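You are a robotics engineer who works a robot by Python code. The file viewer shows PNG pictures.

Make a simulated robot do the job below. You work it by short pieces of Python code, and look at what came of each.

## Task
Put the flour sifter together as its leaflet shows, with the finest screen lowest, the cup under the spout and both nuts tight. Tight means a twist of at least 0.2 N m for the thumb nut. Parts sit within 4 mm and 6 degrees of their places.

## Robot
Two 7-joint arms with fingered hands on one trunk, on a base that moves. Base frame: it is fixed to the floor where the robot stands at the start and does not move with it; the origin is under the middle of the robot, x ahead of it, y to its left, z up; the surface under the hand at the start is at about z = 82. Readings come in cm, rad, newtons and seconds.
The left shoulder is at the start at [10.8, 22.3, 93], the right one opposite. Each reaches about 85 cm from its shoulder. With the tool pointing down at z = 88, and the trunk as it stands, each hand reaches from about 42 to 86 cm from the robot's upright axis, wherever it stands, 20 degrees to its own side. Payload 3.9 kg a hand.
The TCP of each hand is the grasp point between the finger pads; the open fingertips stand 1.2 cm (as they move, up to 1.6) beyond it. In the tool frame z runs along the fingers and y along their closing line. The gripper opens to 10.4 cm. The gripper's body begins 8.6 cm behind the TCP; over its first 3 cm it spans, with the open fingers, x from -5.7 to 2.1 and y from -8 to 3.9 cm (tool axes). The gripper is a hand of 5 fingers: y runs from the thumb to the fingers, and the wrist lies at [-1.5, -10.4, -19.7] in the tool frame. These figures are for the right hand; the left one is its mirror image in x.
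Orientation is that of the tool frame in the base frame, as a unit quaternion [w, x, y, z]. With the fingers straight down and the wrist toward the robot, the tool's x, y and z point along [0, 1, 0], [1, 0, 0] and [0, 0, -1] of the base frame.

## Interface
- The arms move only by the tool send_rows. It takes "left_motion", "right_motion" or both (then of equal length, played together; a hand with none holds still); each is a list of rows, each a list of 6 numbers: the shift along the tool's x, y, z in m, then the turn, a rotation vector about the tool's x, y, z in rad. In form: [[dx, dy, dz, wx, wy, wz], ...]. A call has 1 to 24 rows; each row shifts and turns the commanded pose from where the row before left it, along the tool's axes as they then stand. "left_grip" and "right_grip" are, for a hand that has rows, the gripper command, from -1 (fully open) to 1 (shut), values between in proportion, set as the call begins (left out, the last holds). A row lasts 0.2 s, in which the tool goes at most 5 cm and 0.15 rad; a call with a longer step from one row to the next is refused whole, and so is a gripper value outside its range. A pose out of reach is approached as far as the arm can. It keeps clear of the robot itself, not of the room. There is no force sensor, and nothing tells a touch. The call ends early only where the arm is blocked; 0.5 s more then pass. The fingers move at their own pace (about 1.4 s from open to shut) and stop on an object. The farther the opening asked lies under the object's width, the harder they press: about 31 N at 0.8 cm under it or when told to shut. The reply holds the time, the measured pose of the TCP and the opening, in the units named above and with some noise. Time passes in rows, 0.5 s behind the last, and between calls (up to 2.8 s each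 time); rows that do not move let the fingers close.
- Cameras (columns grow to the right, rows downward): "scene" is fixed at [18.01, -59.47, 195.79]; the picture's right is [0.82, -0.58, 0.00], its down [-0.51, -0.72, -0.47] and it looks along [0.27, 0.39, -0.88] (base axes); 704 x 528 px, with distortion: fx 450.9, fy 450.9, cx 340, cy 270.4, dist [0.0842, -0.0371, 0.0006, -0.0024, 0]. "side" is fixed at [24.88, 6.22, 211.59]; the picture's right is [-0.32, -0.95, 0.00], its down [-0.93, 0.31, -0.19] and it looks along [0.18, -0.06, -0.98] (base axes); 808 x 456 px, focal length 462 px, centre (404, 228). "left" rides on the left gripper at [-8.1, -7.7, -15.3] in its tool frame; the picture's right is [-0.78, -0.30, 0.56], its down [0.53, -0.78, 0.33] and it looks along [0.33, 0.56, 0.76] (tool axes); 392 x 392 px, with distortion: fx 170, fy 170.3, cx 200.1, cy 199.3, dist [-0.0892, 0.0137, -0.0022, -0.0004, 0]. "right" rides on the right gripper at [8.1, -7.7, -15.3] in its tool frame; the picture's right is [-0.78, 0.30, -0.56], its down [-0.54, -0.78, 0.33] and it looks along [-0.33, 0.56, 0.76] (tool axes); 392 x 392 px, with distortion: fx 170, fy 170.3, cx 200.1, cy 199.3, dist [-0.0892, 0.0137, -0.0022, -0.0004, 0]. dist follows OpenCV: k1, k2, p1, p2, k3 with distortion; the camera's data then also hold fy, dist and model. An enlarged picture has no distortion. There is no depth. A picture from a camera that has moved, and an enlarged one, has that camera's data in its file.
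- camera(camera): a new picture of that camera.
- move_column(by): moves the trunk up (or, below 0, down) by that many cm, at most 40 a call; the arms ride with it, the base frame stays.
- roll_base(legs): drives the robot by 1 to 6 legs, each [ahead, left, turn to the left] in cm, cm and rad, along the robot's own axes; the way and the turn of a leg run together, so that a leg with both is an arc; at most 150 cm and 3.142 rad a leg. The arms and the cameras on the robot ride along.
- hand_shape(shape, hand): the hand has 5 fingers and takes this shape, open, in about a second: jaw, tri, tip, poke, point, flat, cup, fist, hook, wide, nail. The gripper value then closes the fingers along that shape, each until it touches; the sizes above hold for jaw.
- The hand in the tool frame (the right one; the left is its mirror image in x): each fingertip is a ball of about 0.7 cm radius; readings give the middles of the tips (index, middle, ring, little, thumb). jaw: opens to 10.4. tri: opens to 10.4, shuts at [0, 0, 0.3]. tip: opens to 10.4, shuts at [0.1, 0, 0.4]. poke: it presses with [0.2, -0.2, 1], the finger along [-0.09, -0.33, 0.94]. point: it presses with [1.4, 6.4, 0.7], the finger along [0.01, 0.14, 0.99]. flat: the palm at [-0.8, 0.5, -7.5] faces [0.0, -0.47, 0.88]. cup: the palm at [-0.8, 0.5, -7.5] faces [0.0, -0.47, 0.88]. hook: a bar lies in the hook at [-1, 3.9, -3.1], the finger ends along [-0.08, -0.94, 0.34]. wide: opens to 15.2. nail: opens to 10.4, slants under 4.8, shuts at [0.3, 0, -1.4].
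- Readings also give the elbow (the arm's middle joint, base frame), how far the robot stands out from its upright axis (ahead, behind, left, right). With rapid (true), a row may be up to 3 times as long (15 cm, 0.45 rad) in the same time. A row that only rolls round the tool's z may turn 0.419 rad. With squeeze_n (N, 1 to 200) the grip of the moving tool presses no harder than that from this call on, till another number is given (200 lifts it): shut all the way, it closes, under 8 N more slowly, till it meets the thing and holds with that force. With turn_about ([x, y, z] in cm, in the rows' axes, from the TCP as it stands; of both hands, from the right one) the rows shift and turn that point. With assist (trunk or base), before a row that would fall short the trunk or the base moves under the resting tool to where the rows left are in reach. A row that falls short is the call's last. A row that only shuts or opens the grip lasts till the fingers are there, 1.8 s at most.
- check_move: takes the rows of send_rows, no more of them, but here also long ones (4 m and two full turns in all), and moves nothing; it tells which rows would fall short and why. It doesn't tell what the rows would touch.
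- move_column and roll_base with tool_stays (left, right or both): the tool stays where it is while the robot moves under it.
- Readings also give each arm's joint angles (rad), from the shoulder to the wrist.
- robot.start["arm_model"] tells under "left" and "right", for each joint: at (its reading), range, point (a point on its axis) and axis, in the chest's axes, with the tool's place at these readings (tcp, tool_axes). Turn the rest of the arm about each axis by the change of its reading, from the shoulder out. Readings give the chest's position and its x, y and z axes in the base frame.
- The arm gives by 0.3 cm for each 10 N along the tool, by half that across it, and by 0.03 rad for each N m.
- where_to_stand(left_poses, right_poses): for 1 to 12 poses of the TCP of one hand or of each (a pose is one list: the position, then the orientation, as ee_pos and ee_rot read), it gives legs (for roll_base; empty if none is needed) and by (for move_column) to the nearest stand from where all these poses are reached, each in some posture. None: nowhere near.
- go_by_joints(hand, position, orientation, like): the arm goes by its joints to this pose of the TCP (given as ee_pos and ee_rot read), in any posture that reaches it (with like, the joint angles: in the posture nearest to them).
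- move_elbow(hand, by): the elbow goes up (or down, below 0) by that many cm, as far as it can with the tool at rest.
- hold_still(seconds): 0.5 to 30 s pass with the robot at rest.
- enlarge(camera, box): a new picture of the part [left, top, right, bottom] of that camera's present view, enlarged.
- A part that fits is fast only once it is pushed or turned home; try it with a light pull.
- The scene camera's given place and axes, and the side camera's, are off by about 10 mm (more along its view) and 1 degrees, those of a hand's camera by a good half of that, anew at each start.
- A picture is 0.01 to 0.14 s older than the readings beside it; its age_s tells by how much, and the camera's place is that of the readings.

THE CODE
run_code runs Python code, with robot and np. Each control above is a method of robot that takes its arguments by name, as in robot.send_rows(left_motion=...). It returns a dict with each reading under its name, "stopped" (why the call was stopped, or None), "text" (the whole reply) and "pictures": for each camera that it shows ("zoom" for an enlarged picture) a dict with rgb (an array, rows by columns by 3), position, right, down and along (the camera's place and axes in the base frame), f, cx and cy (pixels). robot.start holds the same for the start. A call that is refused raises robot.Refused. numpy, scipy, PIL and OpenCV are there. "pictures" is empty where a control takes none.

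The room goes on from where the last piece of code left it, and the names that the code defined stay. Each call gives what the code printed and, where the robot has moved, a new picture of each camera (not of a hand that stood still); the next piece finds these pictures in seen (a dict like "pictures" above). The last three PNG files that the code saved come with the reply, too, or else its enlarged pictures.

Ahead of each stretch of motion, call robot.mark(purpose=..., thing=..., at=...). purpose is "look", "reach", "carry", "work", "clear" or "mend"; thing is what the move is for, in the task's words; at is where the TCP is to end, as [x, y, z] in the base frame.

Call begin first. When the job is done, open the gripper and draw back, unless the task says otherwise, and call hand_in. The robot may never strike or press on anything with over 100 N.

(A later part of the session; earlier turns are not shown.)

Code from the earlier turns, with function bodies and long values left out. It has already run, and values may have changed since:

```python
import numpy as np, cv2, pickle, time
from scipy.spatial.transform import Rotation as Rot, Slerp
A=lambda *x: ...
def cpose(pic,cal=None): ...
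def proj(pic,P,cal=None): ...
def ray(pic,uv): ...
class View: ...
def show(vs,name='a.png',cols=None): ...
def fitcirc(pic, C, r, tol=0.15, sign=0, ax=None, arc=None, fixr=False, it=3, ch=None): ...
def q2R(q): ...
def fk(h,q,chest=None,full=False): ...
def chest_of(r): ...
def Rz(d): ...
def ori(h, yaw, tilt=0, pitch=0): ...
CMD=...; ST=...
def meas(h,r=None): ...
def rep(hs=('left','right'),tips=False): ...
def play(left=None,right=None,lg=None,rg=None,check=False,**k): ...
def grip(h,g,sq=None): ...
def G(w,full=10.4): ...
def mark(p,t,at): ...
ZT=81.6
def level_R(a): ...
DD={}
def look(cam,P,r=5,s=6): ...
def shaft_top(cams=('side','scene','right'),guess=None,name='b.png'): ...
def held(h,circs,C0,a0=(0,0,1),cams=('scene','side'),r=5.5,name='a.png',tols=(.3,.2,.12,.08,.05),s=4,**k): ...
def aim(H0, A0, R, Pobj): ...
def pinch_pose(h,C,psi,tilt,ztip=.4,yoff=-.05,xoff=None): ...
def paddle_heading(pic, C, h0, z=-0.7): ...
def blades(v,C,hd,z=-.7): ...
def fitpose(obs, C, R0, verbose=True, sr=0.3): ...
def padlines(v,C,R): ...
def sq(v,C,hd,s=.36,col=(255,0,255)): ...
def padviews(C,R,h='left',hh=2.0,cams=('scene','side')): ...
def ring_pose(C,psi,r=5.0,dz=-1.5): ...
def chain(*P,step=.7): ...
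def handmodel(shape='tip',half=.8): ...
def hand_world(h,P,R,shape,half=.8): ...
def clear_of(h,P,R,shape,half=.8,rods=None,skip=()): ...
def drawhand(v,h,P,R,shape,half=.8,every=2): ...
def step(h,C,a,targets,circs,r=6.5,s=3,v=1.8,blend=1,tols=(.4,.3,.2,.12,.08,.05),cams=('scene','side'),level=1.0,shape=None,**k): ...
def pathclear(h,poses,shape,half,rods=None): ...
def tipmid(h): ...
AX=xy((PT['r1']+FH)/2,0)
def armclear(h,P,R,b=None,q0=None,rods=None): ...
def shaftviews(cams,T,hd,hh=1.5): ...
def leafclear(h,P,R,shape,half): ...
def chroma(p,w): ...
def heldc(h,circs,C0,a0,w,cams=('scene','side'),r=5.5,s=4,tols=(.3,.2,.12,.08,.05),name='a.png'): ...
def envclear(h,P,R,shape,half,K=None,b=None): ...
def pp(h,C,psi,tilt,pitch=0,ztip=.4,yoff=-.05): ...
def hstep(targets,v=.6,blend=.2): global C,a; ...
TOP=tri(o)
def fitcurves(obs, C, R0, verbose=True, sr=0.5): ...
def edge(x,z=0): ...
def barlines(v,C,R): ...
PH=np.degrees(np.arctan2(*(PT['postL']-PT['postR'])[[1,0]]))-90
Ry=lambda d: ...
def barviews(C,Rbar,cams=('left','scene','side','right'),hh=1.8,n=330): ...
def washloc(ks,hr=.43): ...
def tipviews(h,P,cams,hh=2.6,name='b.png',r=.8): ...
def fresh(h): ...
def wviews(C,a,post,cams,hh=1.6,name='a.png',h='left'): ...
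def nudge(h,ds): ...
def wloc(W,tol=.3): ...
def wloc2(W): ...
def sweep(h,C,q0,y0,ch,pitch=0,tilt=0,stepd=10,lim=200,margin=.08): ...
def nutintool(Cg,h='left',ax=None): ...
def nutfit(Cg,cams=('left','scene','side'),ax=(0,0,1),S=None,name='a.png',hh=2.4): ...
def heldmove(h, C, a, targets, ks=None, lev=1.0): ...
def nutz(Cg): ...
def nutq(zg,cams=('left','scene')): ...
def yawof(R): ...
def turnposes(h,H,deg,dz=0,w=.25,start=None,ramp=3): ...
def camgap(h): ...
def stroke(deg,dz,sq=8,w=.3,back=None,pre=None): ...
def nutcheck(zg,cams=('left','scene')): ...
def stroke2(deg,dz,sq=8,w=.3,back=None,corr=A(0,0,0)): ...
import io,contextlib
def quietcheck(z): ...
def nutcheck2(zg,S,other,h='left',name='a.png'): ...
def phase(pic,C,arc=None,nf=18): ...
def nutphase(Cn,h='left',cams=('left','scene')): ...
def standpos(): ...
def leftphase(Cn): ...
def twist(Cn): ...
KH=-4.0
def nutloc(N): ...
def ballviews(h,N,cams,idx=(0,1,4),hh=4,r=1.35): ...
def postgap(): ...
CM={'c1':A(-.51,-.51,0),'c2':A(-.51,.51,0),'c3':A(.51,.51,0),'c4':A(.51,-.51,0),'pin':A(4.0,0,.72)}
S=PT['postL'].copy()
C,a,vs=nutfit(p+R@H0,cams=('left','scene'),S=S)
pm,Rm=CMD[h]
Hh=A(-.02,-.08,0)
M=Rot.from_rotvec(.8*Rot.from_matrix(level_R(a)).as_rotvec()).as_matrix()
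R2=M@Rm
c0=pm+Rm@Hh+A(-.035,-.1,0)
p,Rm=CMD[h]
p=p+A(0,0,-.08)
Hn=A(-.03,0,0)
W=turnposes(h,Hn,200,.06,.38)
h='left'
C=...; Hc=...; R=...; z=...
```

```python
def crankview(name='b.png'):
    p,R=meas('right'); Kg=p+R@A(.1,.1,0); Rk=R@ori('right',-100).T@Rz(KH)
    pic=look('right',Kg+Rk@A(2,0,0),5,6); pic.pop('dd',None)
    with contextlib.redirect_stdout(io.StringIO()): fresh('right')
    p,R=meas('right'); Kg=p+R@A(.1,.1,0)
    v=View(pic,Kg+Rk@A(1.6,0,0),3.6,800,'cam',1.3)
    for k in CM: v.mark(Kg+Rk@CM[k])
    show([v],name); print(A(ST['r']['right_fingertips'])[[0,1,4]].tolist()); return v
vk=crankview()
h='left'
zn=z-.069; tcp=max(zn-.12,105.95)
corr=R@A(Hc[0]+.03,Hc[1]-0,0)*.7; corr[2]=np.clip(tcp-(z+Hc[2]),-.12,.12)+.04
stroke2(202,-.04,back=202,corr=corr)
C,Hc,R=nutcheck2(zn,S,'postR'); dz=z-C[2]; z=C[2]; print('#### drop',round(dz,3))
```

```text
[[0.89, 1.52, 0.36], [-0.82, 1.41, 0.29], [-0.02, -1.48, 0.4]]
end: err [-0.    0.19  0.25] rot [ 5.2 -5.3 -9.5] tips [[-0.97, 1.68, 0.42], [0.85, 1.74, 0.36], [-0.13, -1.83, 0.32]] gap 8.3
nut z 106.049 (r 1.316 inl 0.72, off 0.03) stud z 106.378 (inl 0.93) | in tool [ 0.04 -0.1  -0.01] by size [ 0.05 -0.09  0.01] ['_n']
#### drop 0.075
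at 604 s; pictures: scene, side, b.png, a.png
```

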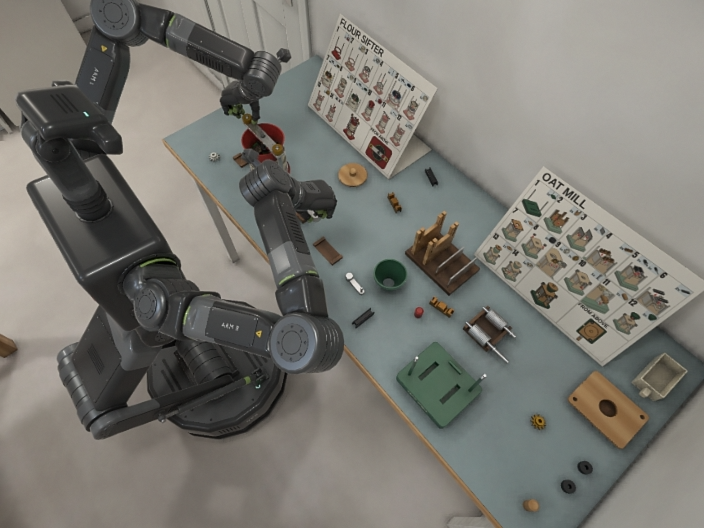

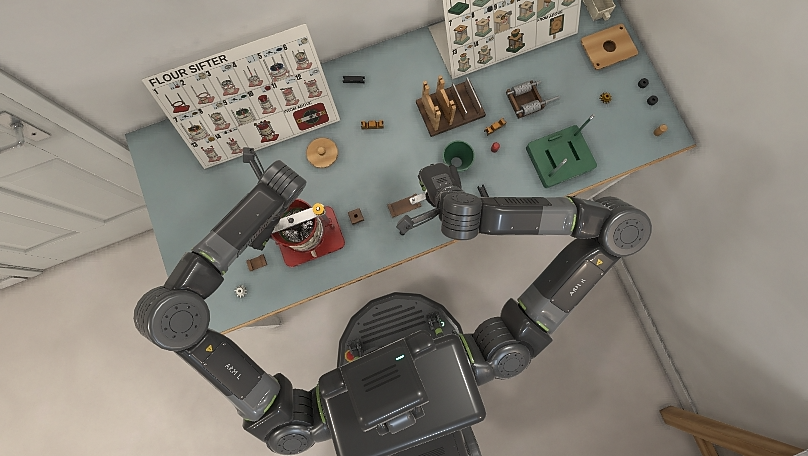

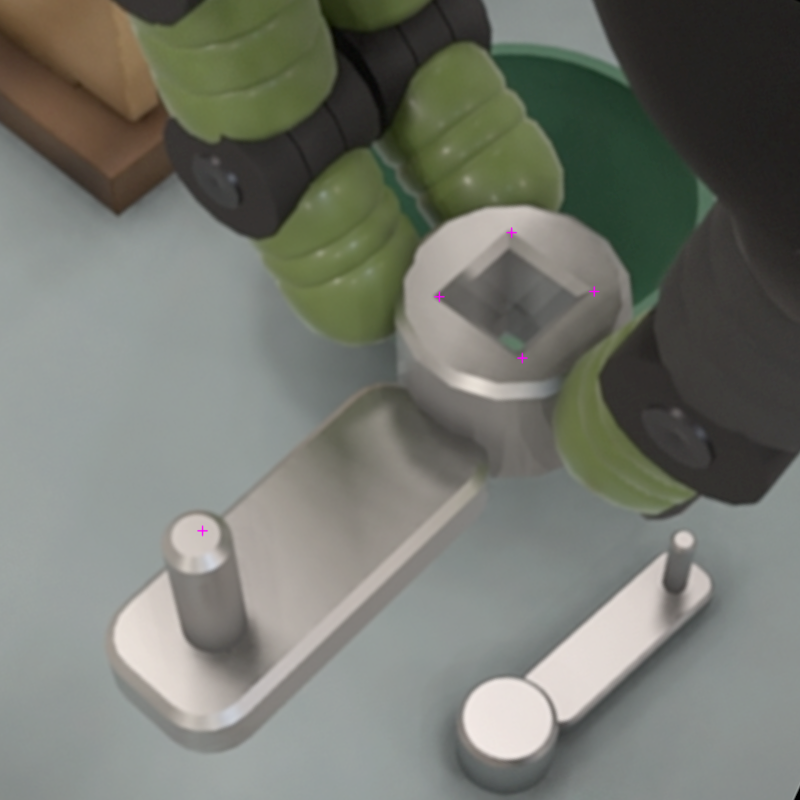

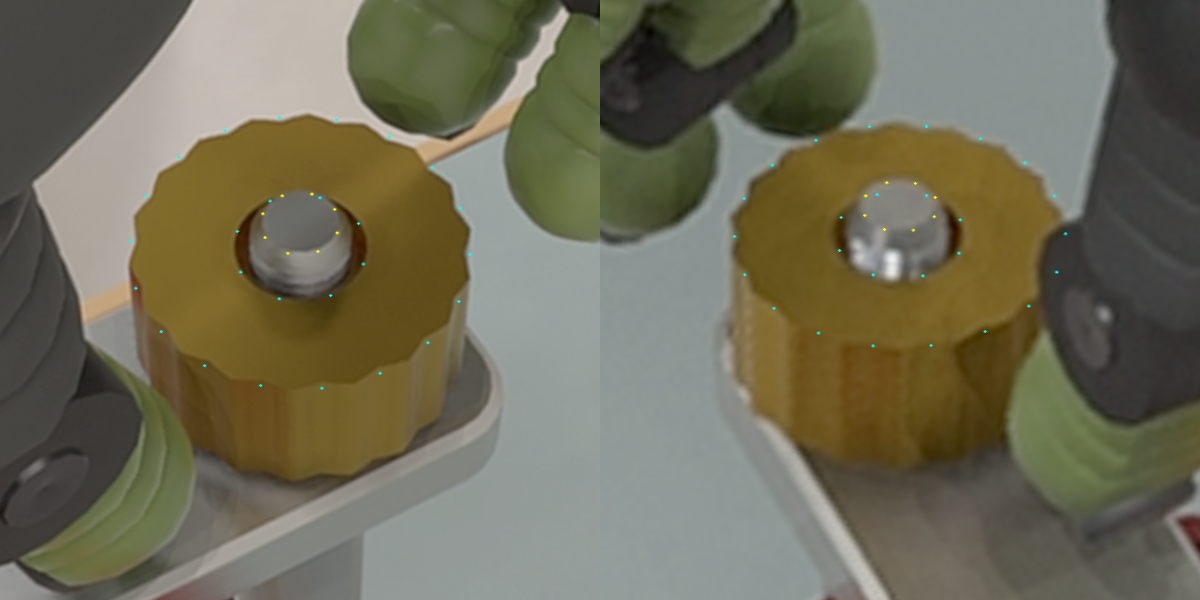

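```python
h='left'
p,Rm=CMD[h]; dv=R@(Hc-A(-.02,-.02,-.12)); print(dv)
play(left=[(p+dv,Rm)]); v0=twist(C)
Hn=A(-.03,-.02,0)
play(left=[CMD[h]]+turnposes(h,Hn,-120,-.03,.25),lg=1,squeeze_n=15); v1=twist(C)
show([v0,v1],'a.png')
```

```text
[-0.036 -0.086 -0.12 ]
yaw 109.5 phase 9.9 (amp 0.026) rel 0.5 | stud out 0.347 (0.68) | rot err [  2.8  -0.7 -10. ] pos err [0.16 0.21 0.31] w 3.36 tips [[-0.94, 2.42, 0.38], [0.82, 2.36, 0.37], [-0.02, -2.52, 0.33]] in tool [ 0.   -0.   -0.12]
yaw -10.6 phase -0.7 (amp 0.027) rel 9.9 | stud out 0.354 (0.75) | rot err [  5.9  -2.9 -12.7] pos err [0.05 0.32 0.23] w 1.91 tips [[-0.88, 1.54, 0.33], [0.87, 1.54, 0.44], [-0.23, -1.76, 0.32]] in tool [0.04 0.15 0.1 ]
at 608 s; pictures: scene, left, side, a.png
```

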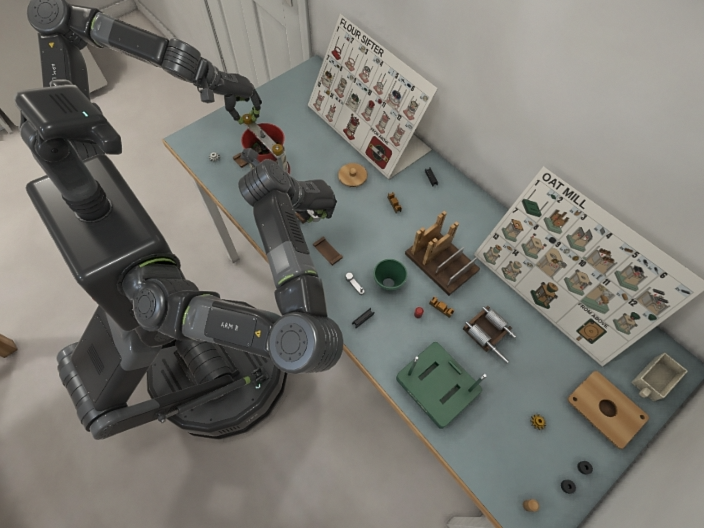

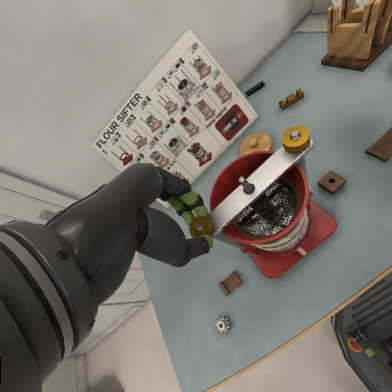

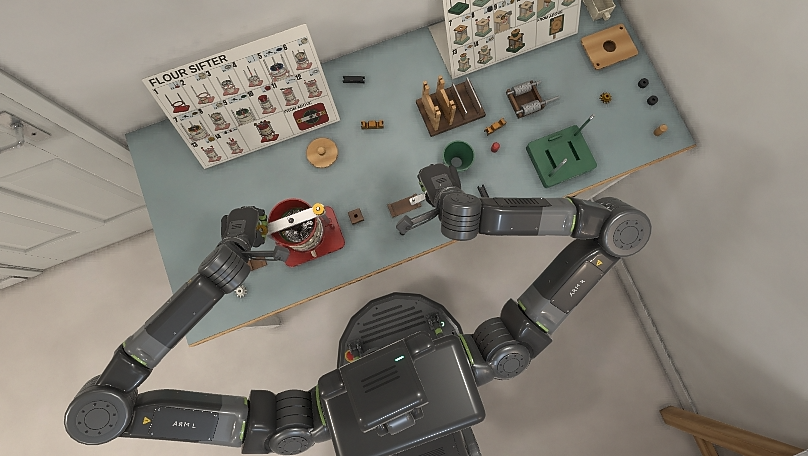

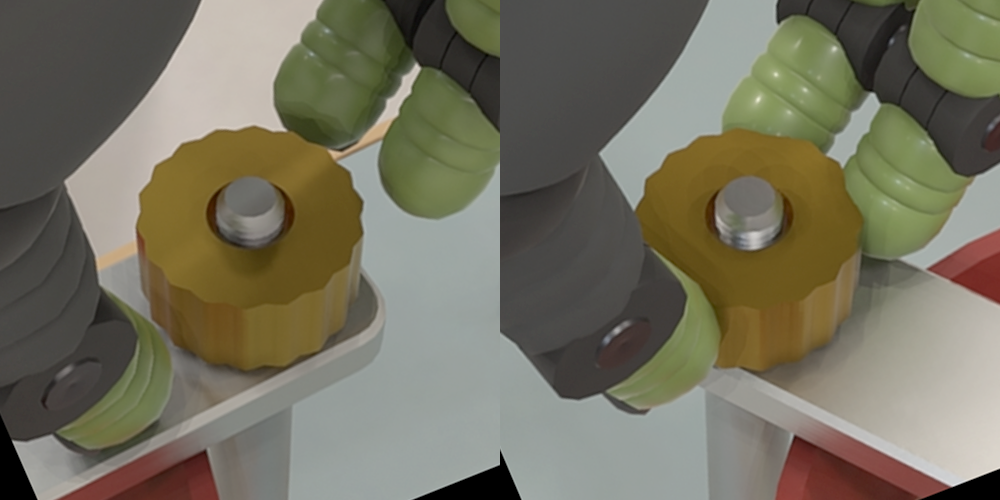

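```python
h='left'
def scenez(Cn):
    pc=look('scene',Cn,3.6,6); c,r,rms,inl=fitcirc(pc,Cn,1.319,.1); p0,d=ray(pc,proj(pc,c)); s=((Cn[:2]-p0[:2])@d[:2])/(d[:2]@d[:2]); return round(float((p0+s*d)[2]),3),round(inl,2),phase(pc,c)
print(scenez(C))
vs=[]
for i in range(2):
    play(left=turnposes(h,Hn,-15,-.02,.09,ramp=2)); vs.append(twist(C)); print('   ',scenez(C))
    e=Rot.from_matrix(meas(h)[1]@CMD[h][1].T).as_rotvec()[2]*1000
    if e>0 or ST['r'][h+'_width']<1.7: break
show(vs,'a.png')
```

```text
(106.015, 0.67, (-0.92, 0.025, 215))
yaw -25.3 phase 5.5 (amp 0.027) rel 10.8 | stud out 0.356 (0.79) | rot err [ 8.5 -7.8 -5.9] pos err [0.07 0.3  0.24] w 1.87 tips [[-0.88, 1.54, 0.33], [0.87, 1.54, 0.44], [-0.23, -1.76, 0.32]] in tool [0.04 0.12 0.09]
    (106.013, 0.63, (5.53, 0.023, 219))
yaw -39.9 phase -7.8 (amp 0.026) rel 12.1 | stud out 0.360 (0.78) | rot err [ 3.4 -9.9 -1.1] pos err [0.09 0.34 0.28] w 1.88 tips [[-0.88, 1.54, 0.33], [0.87, 1.54, 0.44], [-0.07, -1.87, 0.35]] in tool [0.03 0.12 0.1 ]
    (106.007, 0.6, (-8.0, 0.026, 204))
at 610 s; pictures: scene, left, side, a.png
```

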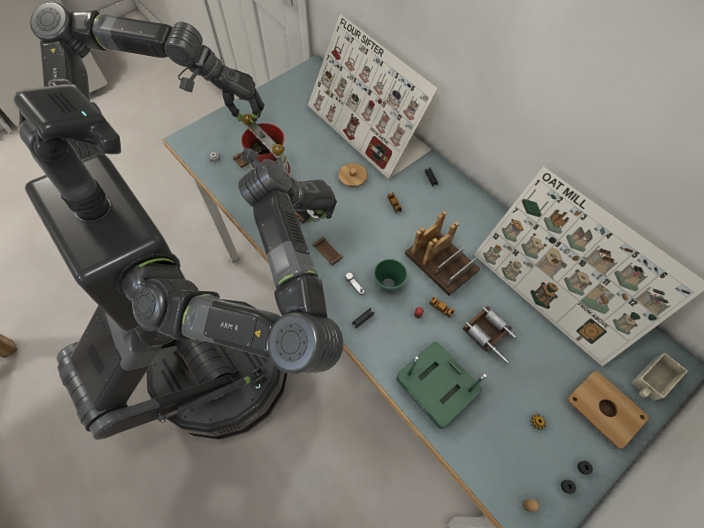

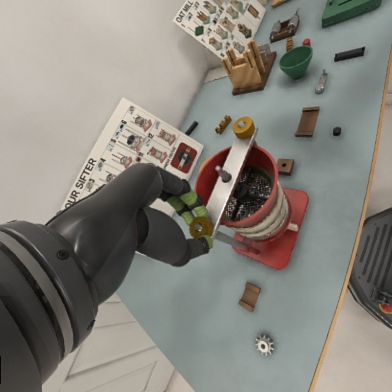

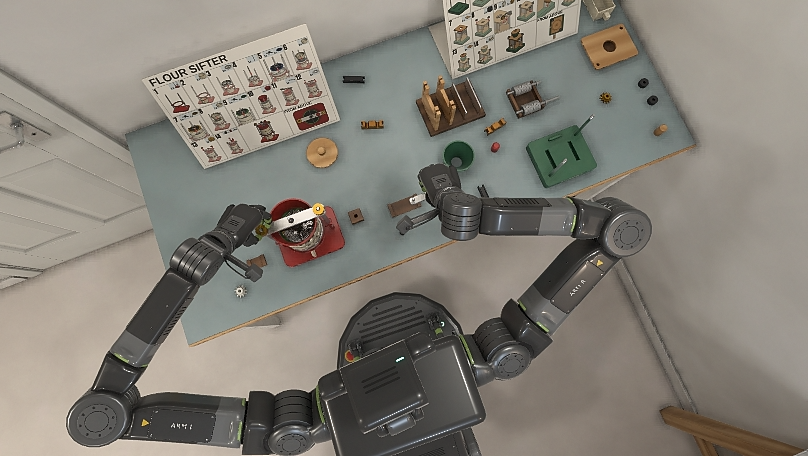

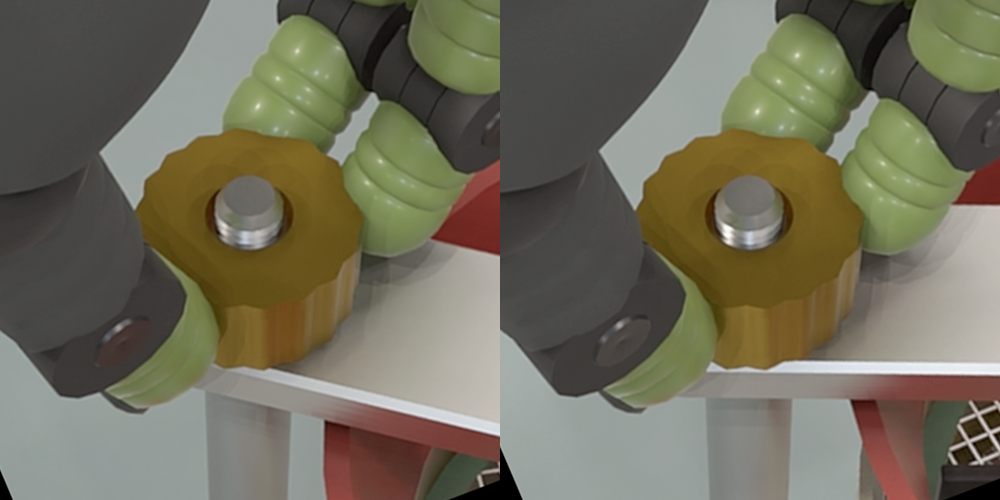

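```python
h='left'; vs=[]; ph=-7.9
for i in range(2):
    play(left=turnposes(h,Hn,-15,-.01,.09,ramp=2)); vs.append(twist(C)); sz=scenez(C); print('   ',sz)
    e=Rot.from_matrix(meas(h)[1]@CMD[h][1].T).as_rotvec()[2]*1000; moved=(ph-sz[2][0]+2)%20-2; ph=sz[2][0]; print('    moved',moved)
    if e>4 or ST['r'][h+'_width']<1.7 or moved<7: break
show(vs,'a.png'); print(standpos()[2:])
```

```text
yaw -55.3 phase -2.4 (amp 0.026) rel 12.9 | stud out 0.364 (0.82) | rot err [  3.9 -11.   -6.2] pos err [0.09 0.35 0.27] w 1.91 tips [[-0.88, 1.54, 0.33], [0.87, 1.54, 0.44], [-0.07, -1.87, 0.35]] in tool [0.03 0.12 0.08]
    (106.003, 0.54, (-2.2, 0.025, 177))
    moved 14.3
yaw -70.0 phase 5.3 (amp 0.026) rel 15.3 | stud out 0.374 (0.82) | rot err [ 4.2 -4.1 -1.7] pos err [0.09 0.34 0.38] w 1.91 tips [[-0.88, 1.54, 0.33], [0.87, 1.54, 0.44], [-0.07, -1.87, 0.35]] in tool [-0.02  0.1   0.01]
    (106.008, 0.43, (5.97, 0.023, 159))
    moved 11.83
[('postR', 'scene', [0.01, 0.02], np.float64(0.29), 0.96), ('postR', 'side', [0.01, -0.01], np.float64(0.3), 1.0)]
at 613 s; pictures: scene, left, side, a.png
```

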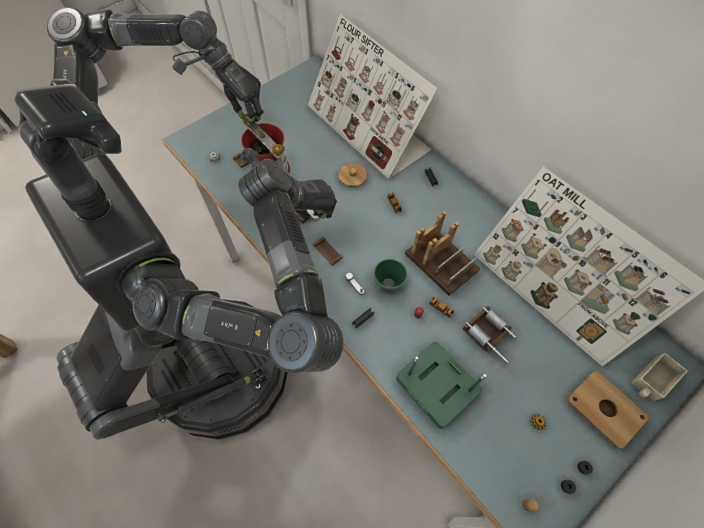

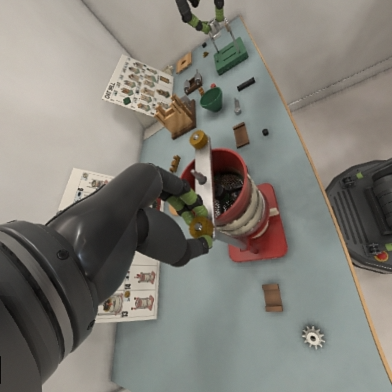

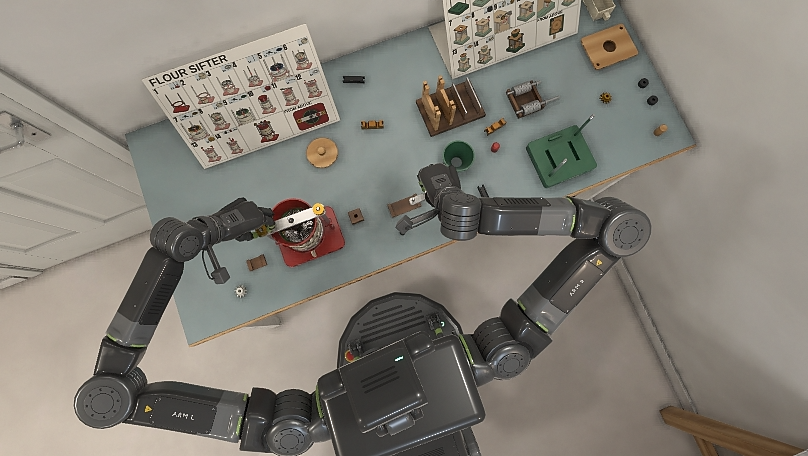

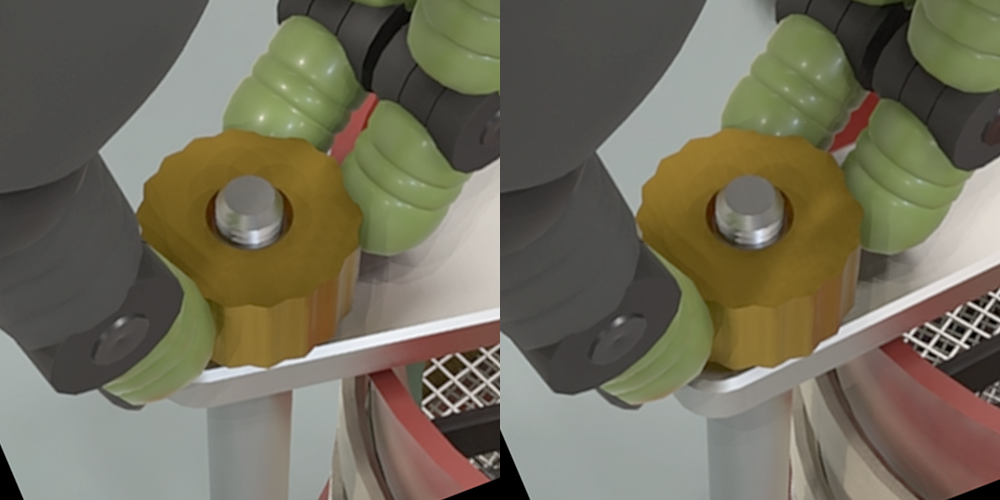

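```python
h='left'
play(left=turnposes(h,Hn,-20,-.01,.1,ramp=2)); v=twist(C); print(scenez(C),camgap(h))
show([v],'a.png')
```

```text
yaw -90.4 phase -2.7 (amp 0.025) rel 7.6 | stud out 0.374 (0.77) | rot err [ 3.5 -2.7 -4.4] pos err [0.44 0.22 0.37] w 1.64 tips [[-0.9, 1.66, 0.4], [0.93, 1.27, 0.38], [0.87, -1.35, 0.12]] in tool [-0.4  -0.04 -0.04]
(105.997, 0.4, (-3.0, 0.025, 146)) 8.6
at 614 s; pictures: scene, left, side, a.png
```

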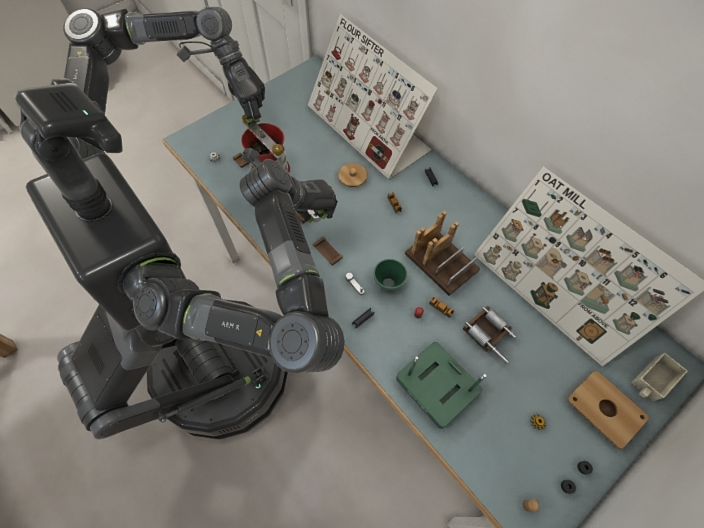

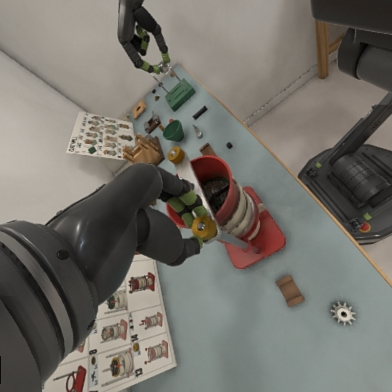

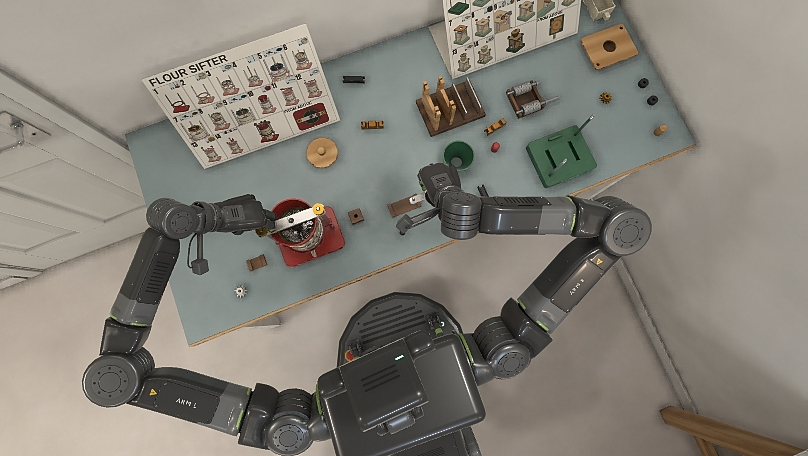

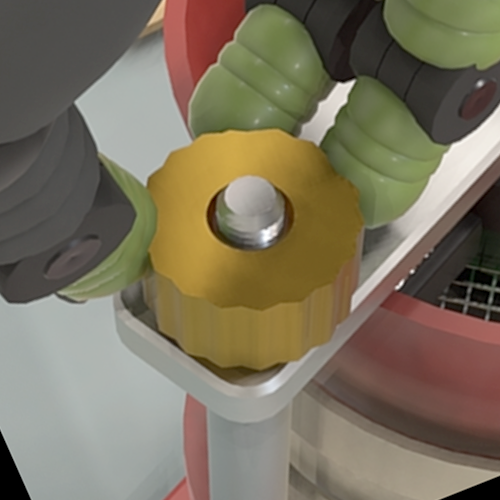

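```python
h='left'
p,R=CMD[h]
e0=Rot.from_matrix(meas(h)[1]@R.T).as_rotvec()*1000; p0=meas(h)[0]
grip(h,G(3.3),14); v=twist(C)
e1=Rot.from_matrix(meas(h)[1]@R.T).as_rotvec()*1000; print('spring-back',e1-e0,meas(h)[0]-p0, scenez(C))
play(left=turnposes(h,Hn,65,0,.3))
C,Hc,R=nutcheck2(106.0,S,'postR'); v=twist(C); print(standpos()[2:])
```

```text
yaw -90.3 phase -2.4 (amp 0.026) rel 7.9 | stud out 0.384 (1.00) | rot err [ 5.5 -0.7 -4.4] pos err [0.25 0.24 0.32] w 3.43 tips [[-0.83, 2.41, 0.4], [0.92, 2.43, 0.39], [0.01, -2.45, 0.31]] in tool [-0.18  0.   -0.09]
spring-back [2.337 4.48  0.864] [-0.251  0.083  0.026] (106.003, 0.41, (6.18, 0.003, 94))
nut z 105.992 (r 1.320 inl 0.68, off 0.03) stud z 106.381 (inl 0.93) | in tool [ 0.02 -0.02 -0.04] by size [ 0.02 -0.02 -0.03] ['postR', '_n']
yaw -25.4 phase -2.5 (amp 0.026) rel 2.9 | stud out 0.388 (0.82) | rot err [ 2.4 -3.7 -7. ] pos err [-0.03  0.21  0.3 ] w 3.43 tips [[-0.83, 2.41, 0.4], [0.92, 2.43, 0.39], [0.01, -2.45, 0.31]] in tool [ 0.02 -0.02 -0.03]
[('postR', 'scene', [0.01, 0.02], np.float64(0.29), 0.96), ('postR', 'side', [0.01, -0.01], np.float64(0.3), 1.0)]
at 618 s; pictures: scene, left, side, a.png
```

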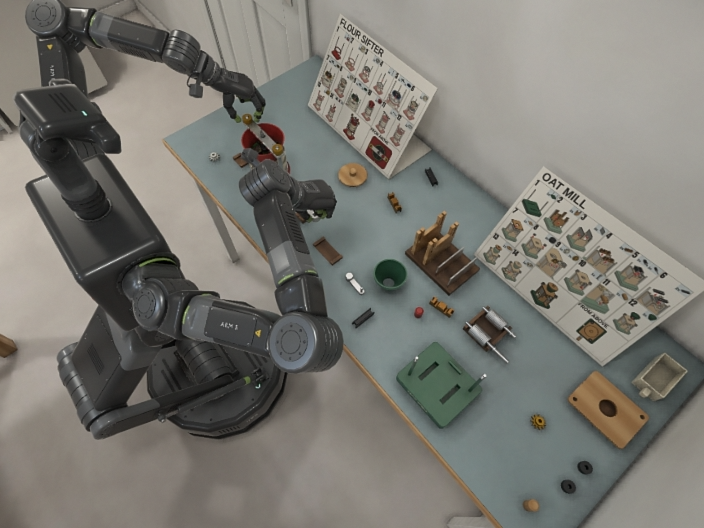

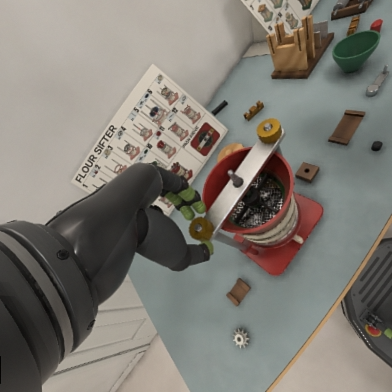

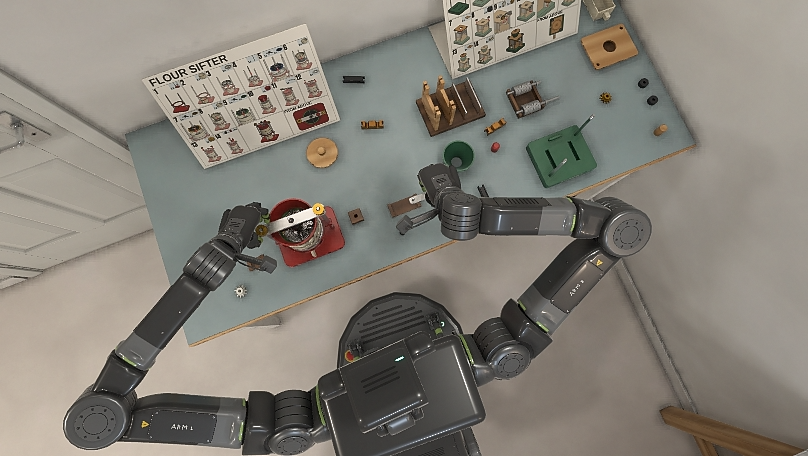

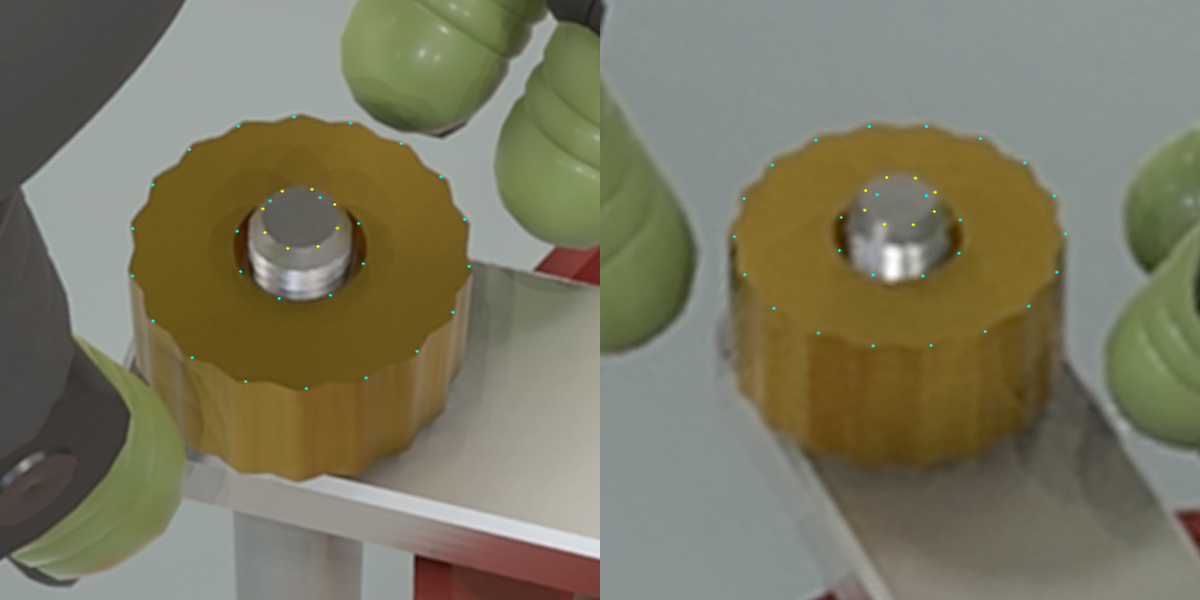

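```python
h='left'
def twist2(Cn):
    r=ST['r']; e=Rot.from_matrix(meas(h)[1]@CMD[h][1].T).as_rotvec()*1000; pe=meas(h)[0]-CMD[h][0]
    with contextlib.redirect_stdout(io.StringIO()): fresh(h)
    DD.pop(h,None); pl=look('left',Cn,4,6); bb=None
    for dx in(-.25,0,.25):
        for dy in(-.25,0,.25):
            f=fitcirc(pl,Cn+A(dx,dy,0),1.319,.15)
            if abs(f[1]-1.319)<.04 and (bb is None or f[3]-f[2]*5>bb[3]-bb[2]*5): bb=f
    ph=phase(pl,bb[0]); y=yawof(meas(h)[1]); p,R=meas(h); a=R.T@(cpose(pl)[0]-p); b=R.T@(bb[0]-p)
    Hz=a+(b-a)*(ZT-a[2])/(b[2]-a[2])
    print('yaw %.1f phase %.1f rel %.1f | rot err'%(y,ph[0],(ph[0]-y)%20),np.round(e,1),'pos err (tool)',np.round(R.T@pe,2),'w',r[h+'_width'],'tips',A(r[h+'_fingertips'])[[0,1,4]].tolist(),'nut xy in tool',np.round(Hz[:2],2))
    return View(pl,bb[0]-A(0,0,.7),3,500,'cam',1.4),ph[0],Hz,e[2]
ZT=-.13
p,Rm=CMD[h]; dv=R@(Hc-A(.02,-.02,ZT)); print(dv)
play(left=[(p+dv,Rm)]); v0,ph,Hz,e0=twist2(C); vs=[v0]
Hn=A(0,-.5,0)
for i in range(3):
    W=turnposes(h,Hn,-12,0,.08,ramp=2)
    if i==0: play(left=[CMD[h]]*2+W,lg=1,squeeze_n=15)
    else:
        cx=CMD[h][1]@A(np.clip(Hz[0]-.02,-.15,.1),0,0); play(left=[(P+cx*(j+1)/len(W),R_) for j,(P,R_) in enumerate(W)])
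    v,ph,Hz,e=twist2(C); vs.append(v)
    if ST['r'][h+'_width']<1.75 or ST['r'][h+'_fingertips'][4][0]>.2 or e-e0>12: break
show(vs,'a.png'); print(standpos()[2:])
```

```text
[-0.001 -0.001 -0.094]
yaw -25.5 phase -2.5 rel 3.0 | rot err [  0.9  -3.3 -10.4] pos err (tool) [ 0.27 -0.13 -0.49] w 3.43 tips [[-0.83, 2.41, 0.4], [0.92, 2.43, 0.39], [0.01, -2.45, 0.31]] nut xy in tool [-0.03 -0.07]
yaw -37.3 phase -2.3 rel 15.0 | rot err [ 0.8  0.5 -9.7] pos err (tool) [ 0.34 -0.18 -0.45] w 1.89 tips [[-0.79, 1.47, 0.34], [0.88, 1.41, 0.26], [-0.21, -1.83, 0.3]] nut xy in tool [-0.03 -0.01]
yaw -49.2 phase -4.7 rel 4.5 | rot err [-0.9 -7.2 -2.8] pos err (tool) [ 0.52 -0.13 -0.2 ] w 1.8 tips [[-0.93, 1.59, 0.3], [0.88, 1.41, 0.26], [-0.44, -1.76, 0.33]] nut xy in tool [-0.13  0.  ]
yaw -60.8 phase 5.2 rel 6.1 | rot err [ 1.3 -4.7  2.9] pos err (tool) [ 0.48 -0.23 -0.24] w 1.82 tips [[-0.86, 1.49, 0.43], [0.92, 1.45, 0.28], [-0.1, -1.83, 0.26]] nut xy in tool [ 0.08 -0.  ]
[('postR', 'scene', [0.01, 0.02], np.float64(0.3), 0.93), ('postR', 'side', [0.01, -0.01], np.float64(0.3), 1.0)]
at 624 s; pictures: scene, left, side, a.png
```

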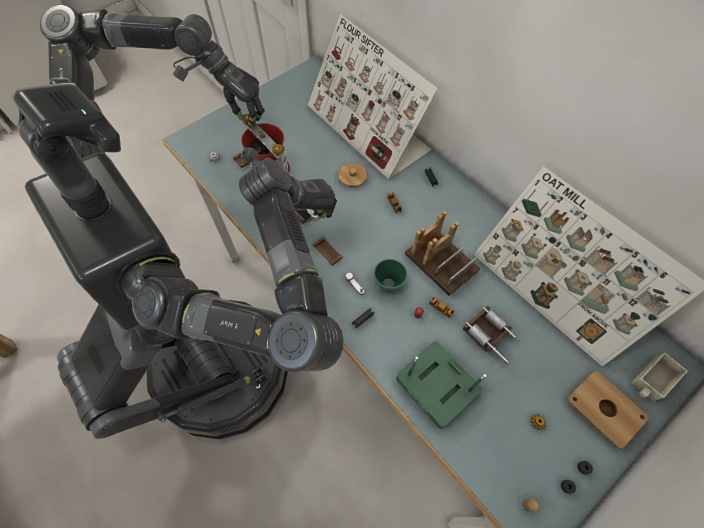

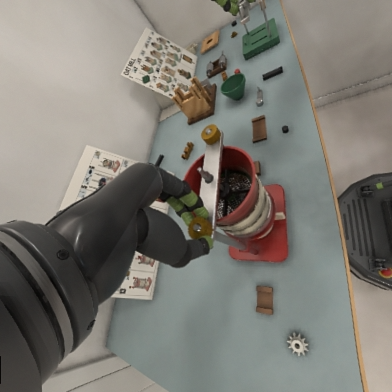

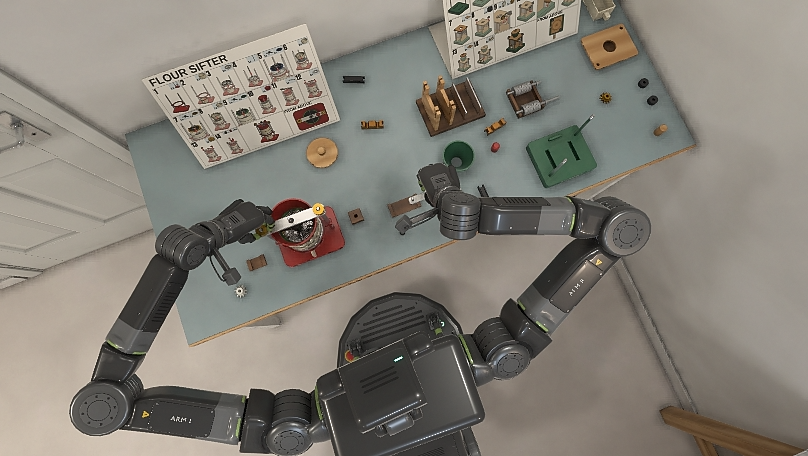

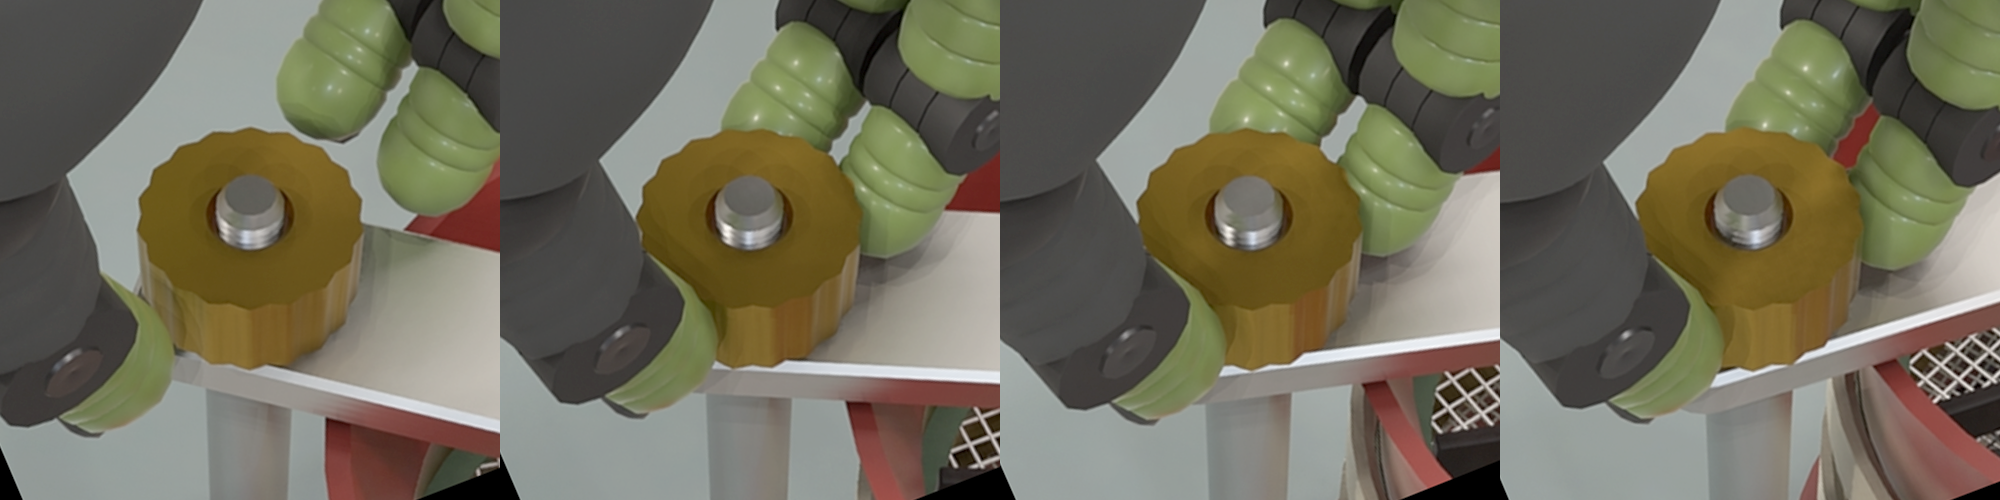

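```python
h='left'; vs=[]
for i in range(2):
    W=turnposes(h,Hn,-12,0,.08,ramp=2)
    cx=CMD[h][1]@A(np.clip(Hz[0]-.02,-.15,.1),0,0); play(left=[(P+cx*(j+1)/len(W),R_) for j,(P,R_) in enumerate(W)])
    v,ph,Hz,e=twist2(C); vs.append(v)
    if ST['r'][h+'_width']<1.72 or ST['r'][h+'_fingertips'][4][0]>.2 or e-e0>18: break
show(vs,'a.png'); print(standpos()[2:])
```

```text
yaw -73.0 phase -0.4 rel 12.6 | rot err [-2.9  0.2 -2. ] pos err (tool) [ 0.2  -0.36 -0.25] w 1.79 tips [[-0.81, 1.22, 0.27], [0.88, 1.61, 0.42], [0.17, -1.9, 0.28]] nut xy in tool [ 0.53 -0.04]
yaw -85.0 phase -1.2 rel 3.8 | rot err [ 2.4 -7.6  2.4] pos err (tool) [ 0.1  -0.51 -0.32] w 1.8 tips [[-0.81, 1.22, 0.27], [0.88, 1.61, 0.42], [-0.21, -1.77, 0.24]] nut xy in tool [ 0.44 -0.1 ]
[('postR', 'scene', [0.01, 0.02], np.float64(0.29), 0.97), ('postR', 'side', [0.01, -0.01], np.float64(0.3), 1.0)]
at 626 s; pictures: scene, left, side, a.png
```

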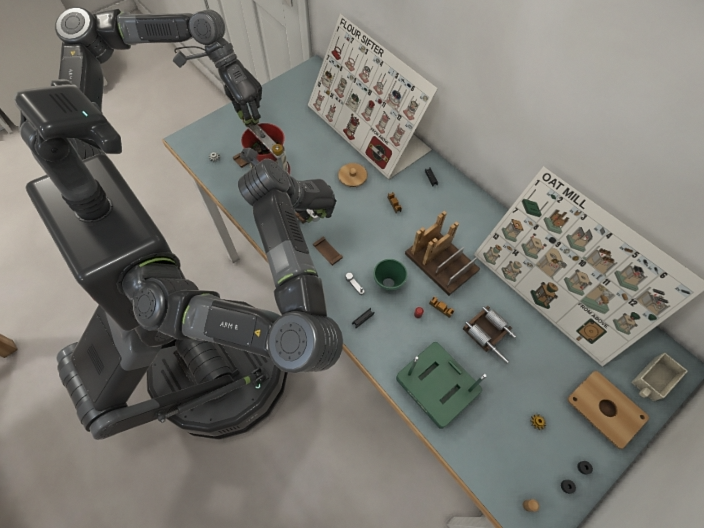

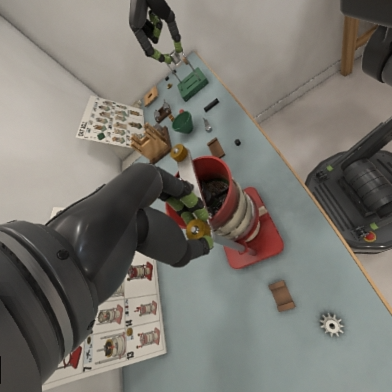

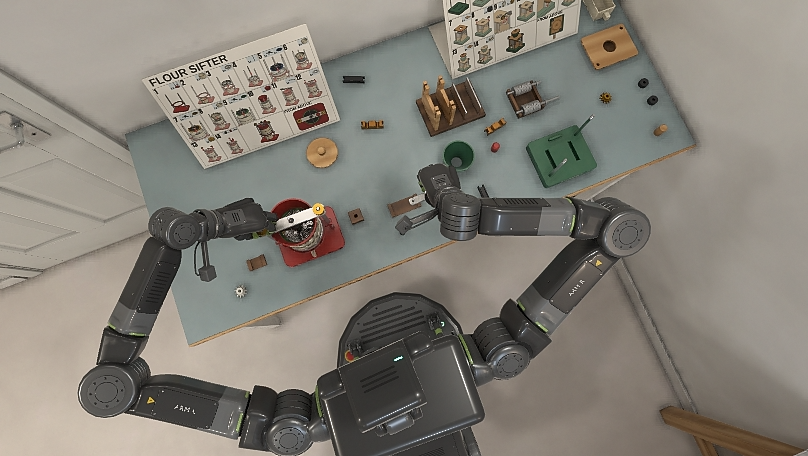

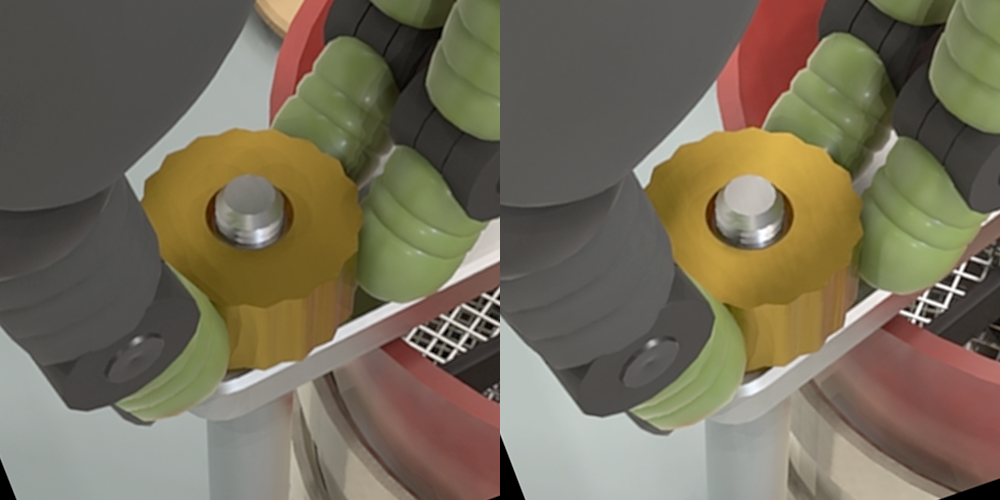

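```python
h='left'
p,R=CMD[h]
def fkyaw(): r=ST['r']; return yawof(fk(h,A(r[h+'_joint angles']),chest_of(r))[1])
y0=(yawof(meas(h)[1]),fkyaw(),yawof(q2R(ST['r']['left_ee_rot'])))
mark('clear','second thumb nut',p+A(0,0,6))
grip(h,G(3.6),14); y1=(fkyaw(),yawof(q2R(ST['r']['left_ee_rot']))); v,ph,Hz,e=twist2(C)
print('spring-back mrad: fk',np.radians(y0[1]-y1[0])*1000,'camera',np.radians(y0[0]-yawof(meas(h)[1]))*1000)
print(scenez(C))
v2=shaftviews(('left','side','scene'),TOP,PH,1.8); print(TOP,AX)
```

```text
yaw -85.4 phase 0.3 rel 5.7 | rot err [ 6.4 -7.5 -5.6] pos err (tool) [ 0.27 -0.26 -0.31] w 3.46 tips [[-0.87, 2.55, 0.35], [0.92, 2.49, 0.36], [0.02, -2.61, 0.3]] nut xy in tool [ 0.3  -0.32]
spring-back mrad: fk 10.10920669370956 camera 7.461140497521961
(105.985, 0.44, (0.12, 0.013, 138))
[ 53.608  24.38  107.132] [53.589 24.391  0.   ]
at 628 s; pictures: scene, left, side, a.png
```

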